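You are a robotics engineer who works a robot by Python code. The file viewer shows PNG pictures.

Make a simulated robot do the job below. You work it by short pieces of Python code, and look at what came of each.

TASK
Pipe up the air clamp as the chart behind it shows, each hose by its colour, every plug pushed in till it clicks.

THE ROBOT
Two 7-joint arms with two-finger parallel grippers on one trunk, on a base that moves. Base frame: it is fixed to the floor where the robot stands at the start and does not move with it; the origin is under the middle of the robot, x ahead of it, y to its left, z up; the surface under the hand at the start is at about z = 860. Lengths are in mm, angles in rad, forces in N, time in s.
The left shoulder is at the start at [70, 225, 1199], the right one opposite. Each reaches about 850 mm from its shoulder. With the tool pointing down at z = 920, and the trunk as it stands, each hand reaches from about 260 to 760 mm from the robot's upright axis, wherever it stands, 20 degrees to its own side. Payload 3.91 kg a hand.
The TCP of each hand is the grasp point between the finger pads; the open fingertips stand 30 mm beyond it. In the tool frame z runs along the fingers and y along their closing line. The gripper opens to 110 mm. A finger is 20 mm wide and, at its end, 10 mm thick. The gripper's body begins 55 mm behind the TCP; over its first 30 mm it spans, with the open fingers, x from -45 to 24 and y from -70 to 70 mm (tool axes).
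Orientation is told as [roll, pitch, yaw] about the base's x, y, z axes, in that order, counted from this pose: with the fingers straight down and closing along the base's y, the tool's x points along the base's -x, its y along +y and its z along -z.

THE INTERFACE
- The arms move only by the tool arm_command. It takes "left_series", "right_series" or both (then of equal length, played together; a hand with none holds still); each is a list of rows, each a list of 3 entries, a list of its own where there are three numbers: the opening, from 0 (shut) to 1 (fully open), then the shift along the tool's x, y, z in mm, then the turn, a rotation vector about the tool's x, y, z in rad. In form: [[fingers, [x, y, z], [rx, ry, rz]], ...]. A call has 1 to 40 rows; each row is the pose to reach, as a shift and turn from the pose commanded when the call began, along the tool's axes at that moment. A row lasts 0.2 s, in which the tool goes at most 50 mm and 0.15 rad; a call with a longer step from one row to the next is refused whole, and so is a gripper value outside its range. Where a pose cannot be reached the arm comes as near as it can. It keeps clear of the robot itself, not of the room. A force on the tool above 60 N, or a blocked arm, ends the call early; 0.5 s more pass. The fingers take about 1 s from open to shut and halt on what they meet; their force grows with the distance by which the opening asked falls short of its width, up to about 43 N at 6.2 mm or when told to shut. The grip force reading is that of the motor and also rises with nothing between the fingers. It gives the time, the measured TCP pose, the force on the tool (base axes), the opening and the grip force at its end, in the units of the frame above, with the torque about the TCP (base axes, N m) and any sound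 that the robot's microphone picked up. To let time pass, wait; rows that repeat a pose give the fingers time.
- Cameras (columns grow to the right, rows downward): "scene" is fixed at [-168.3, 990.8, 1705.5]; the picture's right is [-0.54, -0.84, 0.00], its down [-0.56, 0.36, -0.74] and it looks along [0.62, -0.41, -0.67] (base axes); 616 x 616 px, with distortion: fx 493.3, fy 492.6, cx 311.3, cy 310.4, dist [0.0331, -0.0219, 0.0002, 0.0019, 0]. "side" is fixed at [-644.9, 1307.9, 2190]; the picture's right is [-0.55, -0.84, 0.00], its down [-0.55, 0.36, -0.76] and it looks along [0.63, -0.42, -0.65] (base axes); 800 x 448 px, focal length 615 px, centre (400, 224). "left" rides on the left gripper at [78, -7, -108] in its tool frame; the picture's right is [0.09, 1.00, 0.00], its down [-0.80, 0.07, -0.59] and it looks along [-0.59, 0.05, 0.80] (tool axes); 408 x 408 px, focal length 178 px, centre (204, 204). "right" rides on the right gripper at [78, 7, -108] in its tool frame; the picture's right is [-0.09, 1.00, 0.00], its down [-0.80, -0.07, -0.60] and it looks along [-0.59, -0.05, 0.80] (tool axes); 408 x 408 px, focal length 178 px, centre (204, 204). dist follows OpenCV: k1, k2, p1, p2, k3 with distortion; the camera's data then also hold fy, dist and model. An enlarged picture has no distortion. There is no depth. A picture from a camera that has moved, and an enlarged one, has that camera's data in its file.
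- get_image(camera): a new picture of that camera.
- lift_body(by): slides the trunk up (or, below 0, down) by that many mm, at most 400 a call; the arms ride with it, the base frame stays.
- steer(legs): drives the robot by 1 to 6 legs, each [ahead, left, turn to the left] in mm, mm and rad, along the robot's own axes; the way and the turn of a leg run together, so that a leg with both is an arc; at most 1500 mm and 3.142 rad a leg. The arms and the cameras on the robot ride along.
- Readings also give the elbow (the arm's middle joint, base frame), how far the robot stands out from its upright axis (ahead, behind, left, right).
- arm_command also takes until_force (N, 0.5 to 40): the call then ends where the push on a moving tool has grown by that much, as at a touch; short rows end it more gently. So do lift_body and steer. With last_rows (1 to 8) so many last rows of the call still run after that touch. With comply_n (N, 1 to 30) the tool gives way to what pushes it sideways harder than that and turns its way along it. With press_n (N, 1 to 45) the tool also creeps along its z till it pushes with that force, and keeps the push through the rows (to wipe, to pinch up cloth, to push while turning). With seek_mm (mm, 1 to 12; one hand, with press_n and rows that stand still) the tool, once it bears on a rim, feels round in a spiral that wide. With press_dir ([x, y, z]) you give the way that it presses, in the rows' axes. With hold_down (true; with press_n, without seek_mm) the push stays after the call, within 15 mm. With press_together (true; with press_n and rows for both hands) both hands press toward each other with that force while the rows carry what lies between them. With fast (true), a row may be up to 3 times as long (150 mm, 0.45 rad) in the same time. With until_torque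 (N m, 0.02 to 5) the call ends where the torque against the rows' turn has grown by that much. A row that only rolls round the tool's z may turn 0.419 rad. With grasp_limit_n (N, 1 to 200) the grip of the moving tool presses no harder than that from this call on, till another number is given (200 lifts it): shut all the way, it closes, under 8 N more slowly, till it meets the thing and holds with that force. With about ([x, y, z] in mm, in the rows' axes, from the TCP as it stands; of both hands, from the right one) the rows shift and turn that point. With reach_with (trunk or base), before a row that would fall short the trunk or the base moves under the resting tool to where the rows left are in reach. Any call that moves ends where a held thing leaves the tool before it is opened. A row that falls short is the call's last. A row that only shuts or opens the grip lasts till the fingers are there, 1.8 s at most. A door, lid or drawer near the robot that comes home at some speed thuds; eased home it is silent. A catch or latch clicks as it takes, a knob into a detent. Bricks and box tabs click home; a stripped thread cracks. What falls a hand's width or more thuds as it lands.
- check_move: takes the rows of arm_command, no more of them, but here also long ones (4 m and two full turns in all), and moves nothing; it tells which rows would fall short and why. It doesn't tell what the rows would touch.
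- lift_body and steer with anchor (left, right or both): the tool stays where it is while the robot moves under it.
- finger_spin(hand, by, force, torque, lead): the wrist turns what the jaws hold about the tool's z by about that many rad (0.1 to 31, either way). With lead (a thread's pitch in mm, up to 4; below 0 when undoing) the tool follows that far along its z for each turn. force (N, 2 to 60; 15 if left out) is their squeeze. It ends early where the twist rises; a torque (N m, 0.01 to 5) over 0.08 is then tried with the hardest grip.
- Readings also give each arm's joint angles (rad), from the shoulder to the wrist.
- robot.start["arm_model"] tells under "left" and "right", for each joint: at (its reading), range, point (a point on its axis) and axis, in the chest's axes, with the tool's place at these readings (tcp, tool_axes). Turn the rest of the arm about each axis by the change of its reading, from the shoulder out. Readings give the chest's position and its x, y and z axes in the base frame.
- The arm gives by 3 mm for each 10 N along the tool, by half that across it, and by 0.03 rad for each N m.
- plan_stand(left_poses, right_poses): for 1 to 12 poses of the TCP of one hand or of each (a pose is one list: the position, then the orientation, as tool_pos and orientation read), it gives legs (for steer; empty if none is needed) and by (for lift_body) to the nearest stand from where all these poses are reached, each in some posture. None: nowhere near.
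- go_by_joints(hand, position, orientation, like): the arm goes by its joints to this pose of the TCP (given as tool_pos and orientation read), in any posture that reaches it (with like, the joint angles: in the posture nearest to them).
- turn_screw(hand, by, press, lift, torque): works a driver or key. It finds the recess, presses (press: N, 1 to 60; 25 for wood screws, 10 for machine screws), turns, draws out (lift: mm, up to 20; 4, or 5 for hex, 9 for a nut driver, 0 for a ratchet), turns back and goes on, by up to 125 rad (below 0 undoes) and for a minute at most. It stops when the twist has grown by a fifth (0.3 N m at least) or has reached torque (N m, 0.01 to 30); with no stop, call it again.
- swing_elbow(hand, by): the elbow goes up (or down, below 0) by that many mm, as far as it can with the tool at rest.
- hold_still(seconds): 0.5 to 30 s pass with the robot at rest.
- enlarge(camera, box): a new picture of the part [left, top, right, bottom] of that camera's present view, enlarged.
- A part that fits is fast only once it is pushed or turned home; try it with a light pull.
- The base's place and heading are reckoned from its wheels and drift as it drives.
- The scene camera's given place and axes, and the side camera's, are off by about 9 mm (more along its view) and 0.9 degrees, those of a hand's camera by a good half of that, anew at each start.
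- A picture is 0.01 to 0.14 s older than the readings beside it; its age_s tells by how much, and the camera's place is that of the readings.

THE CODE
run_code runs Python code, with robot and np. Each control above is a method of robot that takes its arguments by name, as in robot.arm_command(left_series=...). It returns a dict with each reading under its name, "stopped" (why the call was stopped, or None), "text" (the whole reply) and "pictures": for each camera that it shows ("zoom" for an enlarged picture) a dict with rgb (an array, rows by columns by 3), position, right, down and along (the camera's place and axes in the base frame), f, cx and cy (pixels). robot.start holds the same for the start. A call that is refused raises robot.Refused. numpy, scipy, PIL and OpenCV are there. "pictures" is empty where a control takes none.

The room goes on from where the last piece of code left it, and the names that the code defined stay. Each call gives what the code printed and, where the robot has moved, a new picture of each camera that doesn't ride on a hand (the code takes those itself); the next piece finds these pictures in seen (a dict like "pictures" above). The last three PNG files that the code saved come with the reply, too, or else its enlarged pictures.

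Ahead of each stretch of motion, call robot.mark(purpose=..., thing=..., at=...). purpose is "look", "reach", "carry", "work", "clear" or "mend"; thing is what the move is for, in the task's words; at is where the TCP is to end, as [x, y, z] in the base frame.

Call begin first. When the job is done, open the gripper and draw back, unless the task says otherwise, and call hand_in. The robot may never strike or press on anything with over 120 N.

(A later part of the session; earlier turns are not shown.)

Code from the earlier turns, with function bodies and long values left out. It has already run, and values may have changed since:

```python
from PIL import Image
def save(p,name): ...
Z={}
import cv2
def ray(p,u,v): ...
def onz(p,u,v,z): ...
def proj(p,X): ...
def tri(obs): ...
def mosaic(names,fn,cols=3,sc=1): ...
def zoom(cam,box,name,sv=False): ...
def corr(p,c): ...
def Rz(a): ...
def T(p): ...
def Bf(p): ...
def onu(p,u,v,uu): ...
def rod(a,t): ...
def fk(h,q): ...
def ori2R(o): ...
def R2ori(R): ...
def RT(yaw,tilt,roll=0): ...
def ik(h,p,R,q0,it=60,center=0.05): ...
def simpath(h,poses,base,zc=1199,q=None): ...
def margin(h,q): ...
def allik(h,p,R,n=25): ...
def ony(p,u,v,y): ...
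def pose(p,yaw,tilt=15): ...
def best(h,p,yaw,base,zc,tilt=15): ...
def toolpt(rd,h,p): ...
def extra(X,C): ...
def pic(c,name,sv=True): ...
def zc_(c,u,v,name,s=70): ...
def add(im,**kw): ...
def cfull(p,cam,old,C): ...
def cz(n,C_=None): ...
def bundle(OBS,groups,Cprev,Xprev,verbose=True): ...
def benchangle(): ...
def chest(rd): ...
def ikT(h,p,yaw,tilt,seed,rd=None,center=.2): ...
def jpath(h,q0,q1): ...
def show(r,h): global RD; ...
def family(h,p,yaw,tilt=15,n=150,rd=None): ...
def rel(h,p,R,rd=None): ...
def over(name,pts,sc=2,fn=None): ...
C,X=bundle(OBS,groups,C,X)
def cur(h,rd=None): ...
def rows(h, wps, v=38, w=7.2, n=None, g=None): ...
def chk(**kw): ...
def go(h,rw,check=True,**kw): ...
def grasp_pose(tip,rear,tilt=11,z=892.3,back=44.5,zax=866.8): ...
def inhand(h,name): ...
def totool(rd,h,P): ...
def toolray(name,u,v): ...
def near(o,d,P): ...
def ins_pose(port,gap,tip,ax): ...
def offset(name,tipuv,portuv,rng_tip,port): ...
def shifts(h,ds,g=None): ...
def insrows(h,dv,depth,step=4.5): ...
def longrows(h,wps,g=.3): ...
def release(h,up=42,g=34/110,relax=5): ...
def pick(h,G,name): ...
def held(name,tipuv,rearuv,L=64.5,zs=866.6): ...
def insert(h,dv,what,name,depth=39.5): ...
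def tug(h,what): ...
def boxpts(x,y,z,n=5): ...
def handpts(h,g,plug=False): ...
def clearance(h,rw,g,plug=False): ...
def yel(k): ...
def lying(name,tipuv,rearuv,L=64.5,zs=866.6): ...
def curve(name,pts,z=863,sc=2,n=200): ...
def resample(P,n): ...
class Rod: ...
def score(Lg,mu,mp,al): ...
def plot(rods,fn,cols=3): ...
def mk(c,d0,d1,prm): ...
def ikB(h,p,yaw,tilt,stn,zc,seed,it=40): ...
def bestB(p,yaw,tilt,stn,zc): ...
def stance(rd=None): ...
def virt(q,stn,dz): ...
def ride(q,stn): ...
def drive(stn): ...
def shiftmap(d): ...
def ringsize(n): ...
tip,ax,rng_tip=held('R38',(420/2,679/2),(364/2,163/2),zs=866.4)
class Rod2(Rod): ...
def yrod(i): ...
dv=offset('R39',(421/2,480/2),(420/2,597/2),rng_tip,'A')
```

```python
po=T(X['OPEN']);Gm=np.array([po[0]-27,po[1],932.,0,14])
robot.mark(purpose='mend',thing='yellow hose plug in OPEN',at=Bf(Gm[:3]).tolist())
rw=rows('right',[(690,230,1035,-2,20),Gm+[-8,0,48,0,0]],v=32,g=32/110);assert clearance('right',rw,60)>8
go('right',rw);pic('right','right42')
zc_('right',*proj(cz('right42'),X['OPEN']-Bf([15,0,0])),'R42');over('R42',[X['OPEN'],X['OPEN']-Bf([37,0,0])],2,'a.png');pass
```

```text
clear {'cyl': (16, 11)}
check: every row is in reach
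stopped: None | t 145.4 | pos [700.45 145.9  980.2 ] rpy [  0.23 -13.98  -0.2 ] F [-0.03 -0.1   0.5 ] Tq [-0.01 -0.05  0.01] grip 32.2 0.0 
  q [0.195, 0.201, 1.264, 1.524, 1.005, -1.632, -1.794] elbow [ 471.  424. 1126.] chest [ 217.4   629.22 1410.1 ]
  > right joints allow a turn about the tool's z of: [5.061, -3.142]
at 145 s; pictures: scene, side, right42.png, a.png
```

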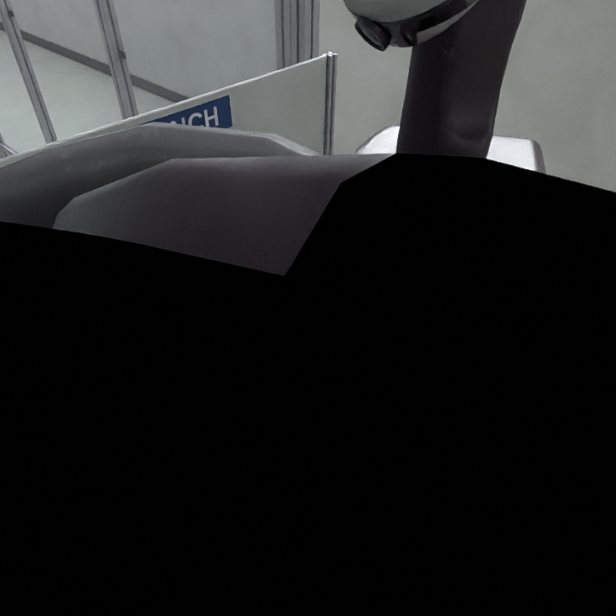

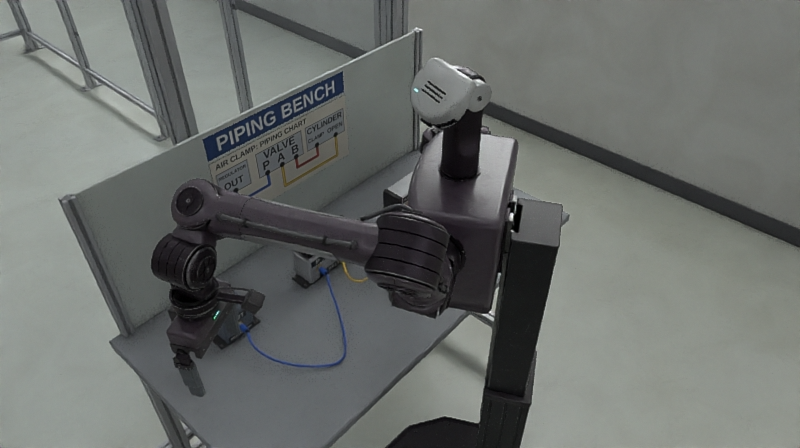

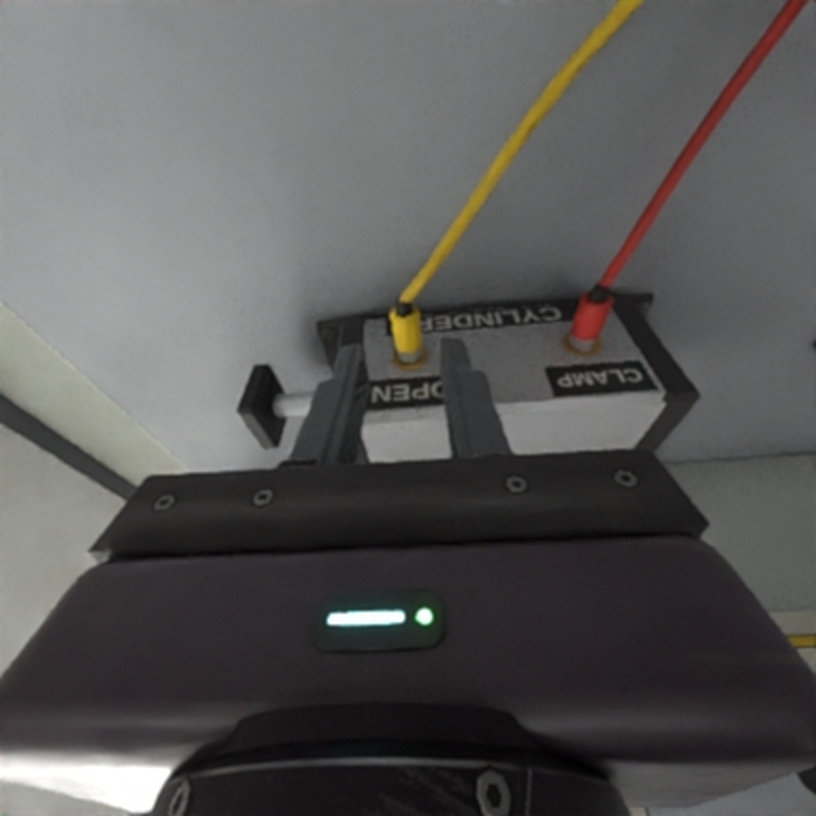

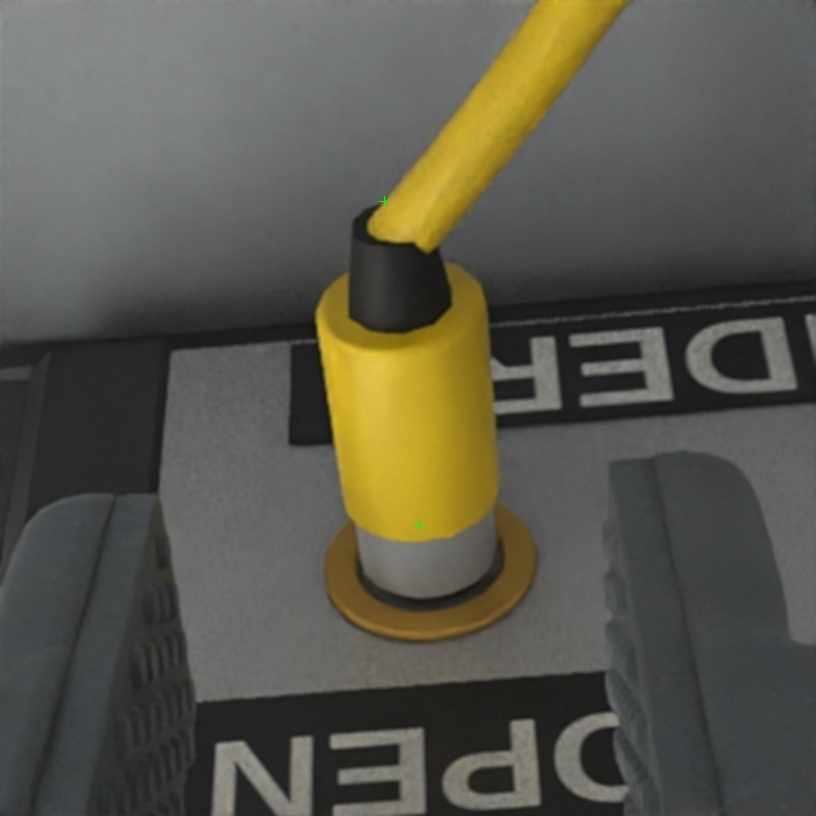

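```python
pc=T(onz(cz('R42'),430/2,566/2,908.9));pr=T(onz(cz('R42'),394/2,226/2,908.9));print(pc,pr)
Gm=np.array([pr[0]+19.5-5.7,(pc[1]+pr[1])/2,932.,0.3,14]);print(Gm)
rw=rows('right',[Gm],v=18);clearance('right',rw,32)
go('right',rw+[[0.0]+rw[-1][1:]]);zc_('right',204,195,'R43');c0=cur('right')
r=go('right',shifts('right',[(s_,0,0) for s_ in (3,6,9,11.5,13.5,15)]),until_force=28,check=False);print(cur('right')-c0)
zc_('right',204,195,'R44');Image.fromarray(np.hstack([over('R43',[],1.5),over('R44',[],1.5)])).save('a.png')
```

```text
[743.32 147.76 908.9 ] [703.3  147.75 908.9 ]
[717.1  147.75 932.     0.3   14.  ]
clear {'cyl': (1, 4)}
check: every row is in reach
stopped: None | t 147.7 | pos [718.45 148.01 931.2 ] rpy [  0.06 -14.04   0.32] F [ 0.36 -0.2   0.2 ] Tq [ 0.01 -0.01 -0.03] grip 14.1 42.7 
  q [0.358, 0.187, 1.408, 1.372, 0.874, -1.414, -1.827] elbow [ 510.  443. 1138.] chest [ 217.64  629.36 1410.1 ]
  > right joints allow a turn about the tool's z of: [6.283, -4.363]
stopped: None | t 149.7 | pos [718.9  148.51 932.4 ] rpy [  0.11 -13.29   0.03] F [-25.27   1.63   1.6 ] Tq [0.05 0.37 0.06] grip 14.1 43.4 
  q [0.36, 0.206, 1.382, 1.335, 0.885, -1.403, -1.805] elbow [ 514.  439. 1136.] chest [ 210.06  630.09 1409.8 ]
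  > right joints allow a turn about the tool's z of: [6.283, -4.538]
[ 0.45  0.5   1.2  -0.29 -0.74  0.06]
at 150 s; pictures: scene, side, a.png
```

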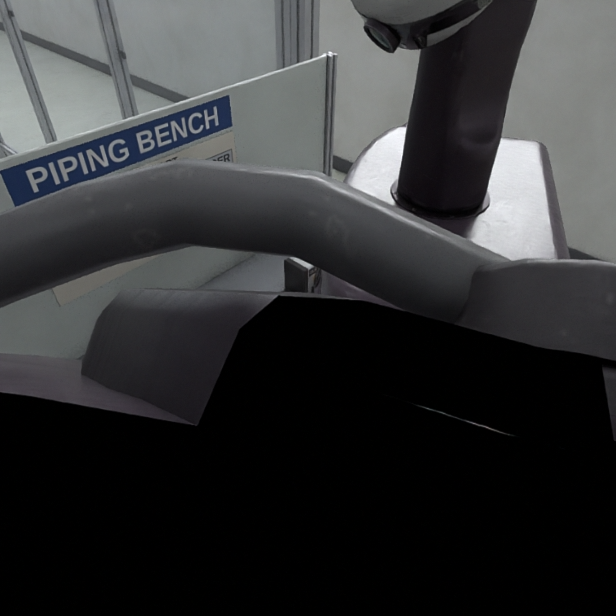

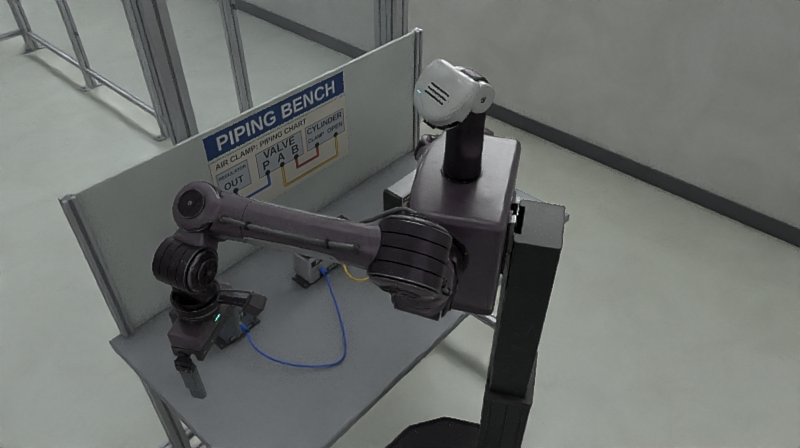

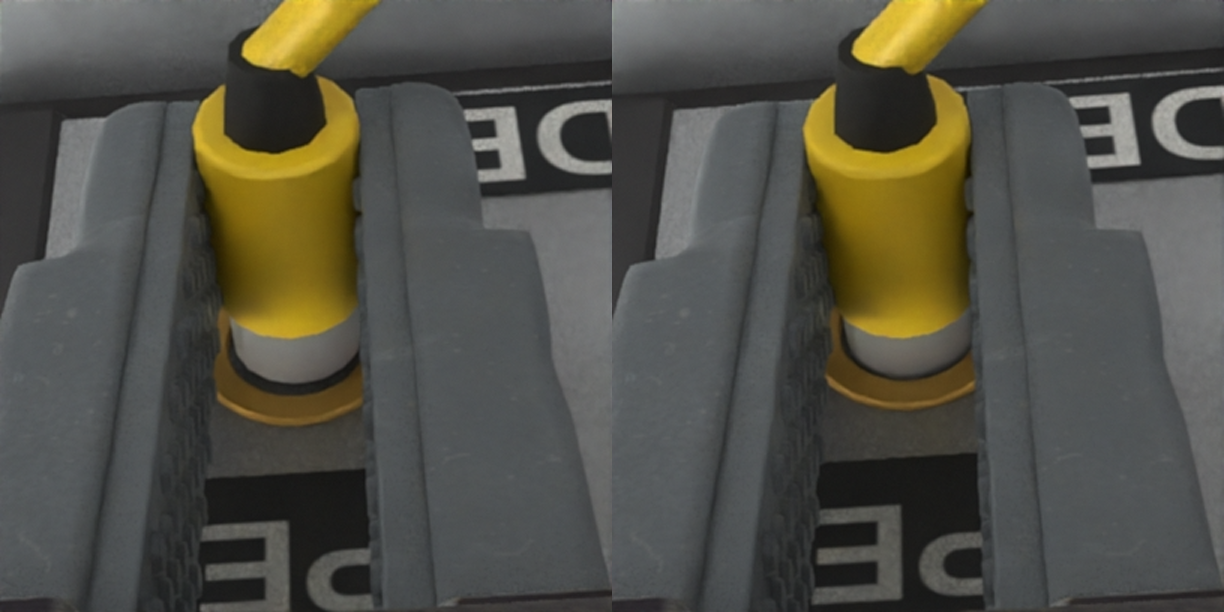

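```python
go('right',shifts('right',[(-5,0,0),(-10,0,0),(-13.5,0,0),(-15.5,0,0)]),check=False)
zc_('right',204,195,'R45');over('R45',[],1.5,'a.png');pass
```

```text
stopped: None | t 150.6 | pos [718.68 148.47 931.9 ] rpy [ -0.17 -14.09   0.21] F [ 6.1  -2.71  0.4 ] Tq [-0.02 -0.08 -0.14] grip 14.1 43.2 
  q [0.358, 0.185, 1.408, 1.377, 0.866, -1.41, -1.817] elbow [ 508.  446. 1137.] chest [ 218.19  629.1  1410.  ]
  > right joints allow a turn about the tool's z of: [6.283, -4.363]
at 151 s; pictures: scene, side, a.png
```

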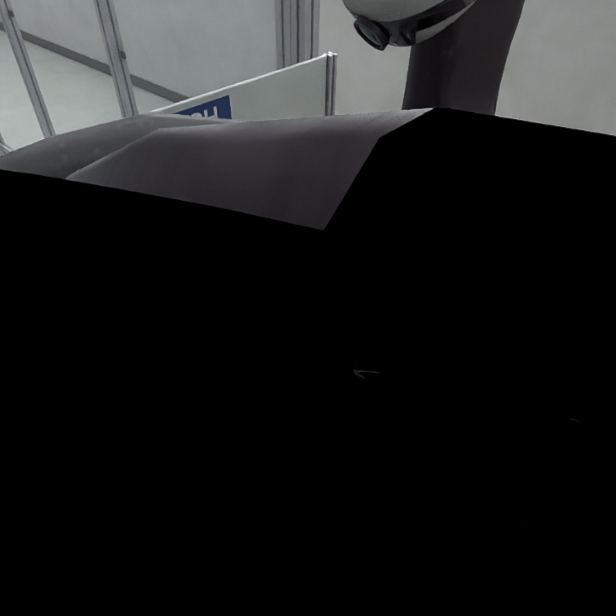

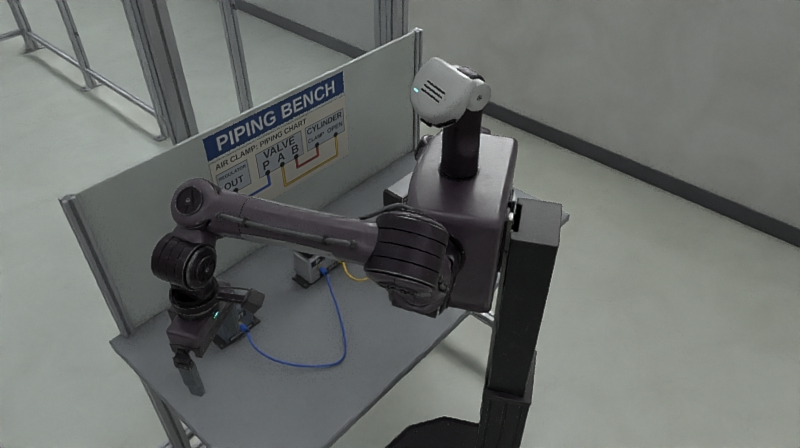

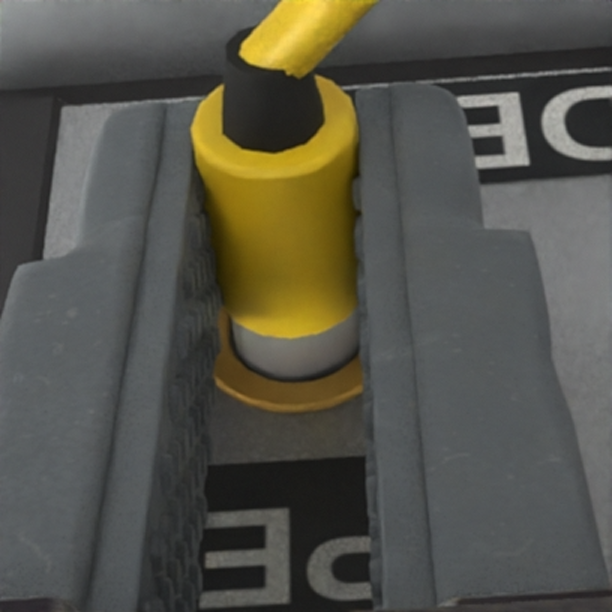

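```python
robot.mark(purpose='clear',thing='yellow hose plug in OPEN',at=Bf([665,200,1085]).tolist())
release('right',g=40/110,relax=3)
for wp in ([(665,200,1085,-3,28)],[(675,180,1075,-3,32)]):
    rw=rows('right',wp,v=28,g=1.0);clearance('right',rw,110)
    if chk(right=rw): go('right',rw,check=False);break
pic('right','right46')
for k in ['OPEN','CLAMP']: zc_('right',*proj(cz('right46'),X[k]-Bf([10,0,0])),'G'+k)
zc_('left',85,165,'GOUT')
Image.fromarray(np.hstack([cv2.resize(Z['GOPEN']['rgb'][100:310,100:310],(630,630),interpolation=cv2.INTER_CUBIC),cv2.resize(Z['GCLAMP']['rgb'][100:310,100:310],(630,630),interpolation=cv2.INTER_CUBIC),cv2.resize(Z['GOUT']['rgb'][140:245,155:260],(630,630),interpolation=cv2.INTER_CUBIC)])).save('m.png')
```

```text
check: every row is in reach
stopped: None | t 152.3 | pos [704.96 147.98 973.3 ] rpy [ -0.17 -14.09   0.09] F [-0.33  0.3   0.6 ] Tq [0.   0.01 0.  ] grip 40.1 0.0 
  q [0.223, 0.185, 1.283, 1.515, 0.958, -1.593, -1.775] elbow [ 480.  429. 1127.] chest [ 218.48  630.17 1410.1 ]
  > right joints allow a turn about the tool's z of: [5.236, -3.142]
clear {'cyl': (17, 0)}
check: every row is in reach
stopped: None | t 154.2 | pos [ 664.91  201.25 1085.  ] rpy [  0.11 -28.13  -2.77] F [0.  0.  0.6] Tq [ 0.03  0.03 -0.02] grip 110.2 0.0 
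  q [0.038, 0.026, 1.216, 2.061, 1.122, -1.885, -1.738] elbow [ 410.  447. 1113.] chest [ 216.92  630.9  1411.  ]
  > right joints allow a turn about the tool's z of: [0.524, -2.443]
at 154 s; pictures: scene, side, right46.png, m.png
```

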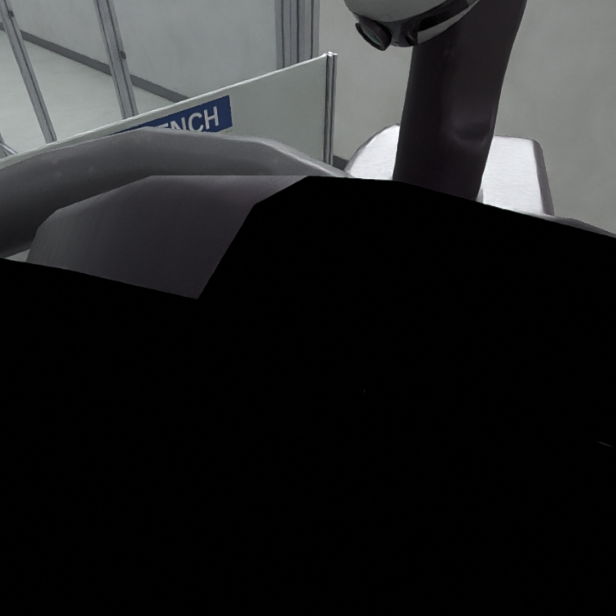

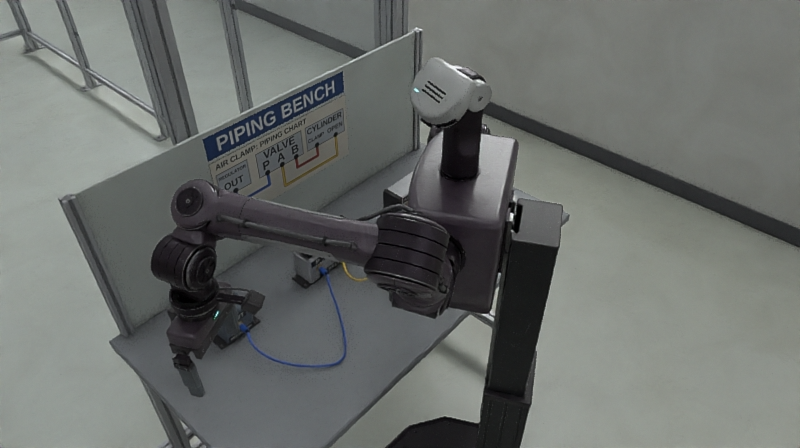

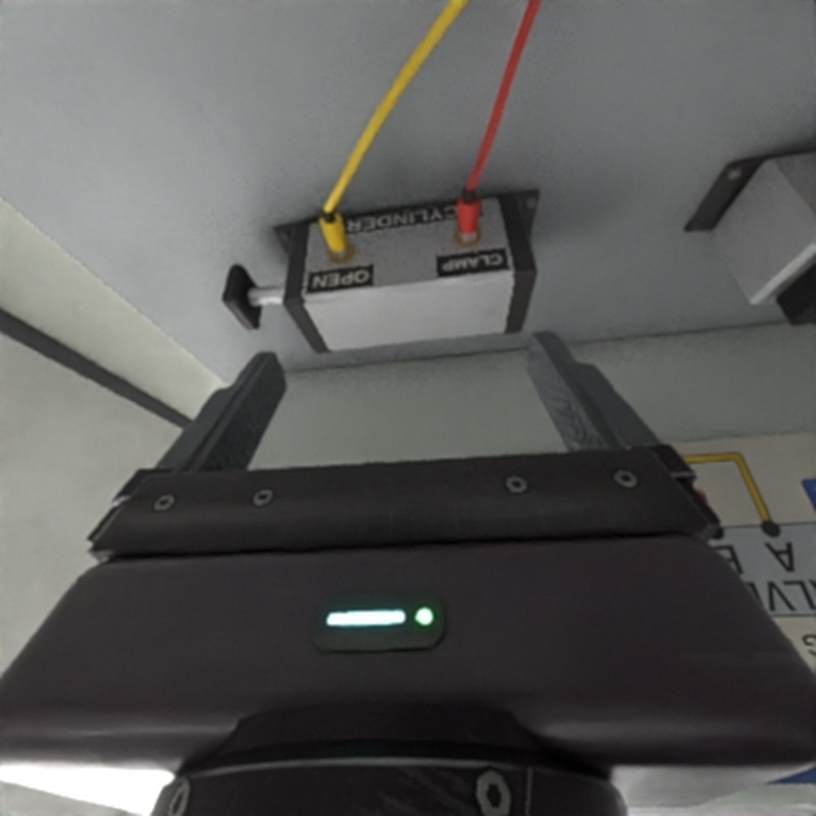

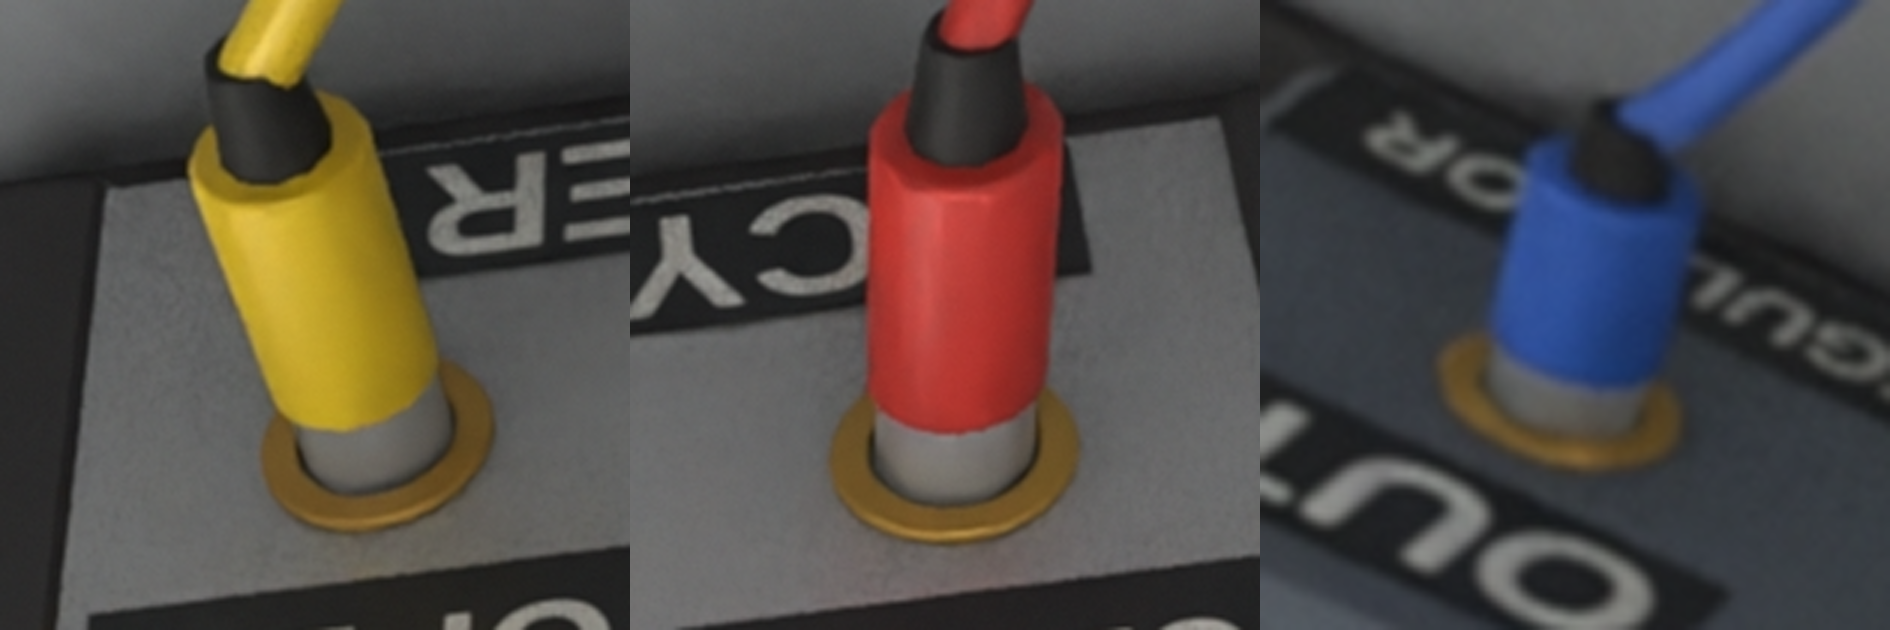

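Request:
hand_in()

```text
Handed in.
```

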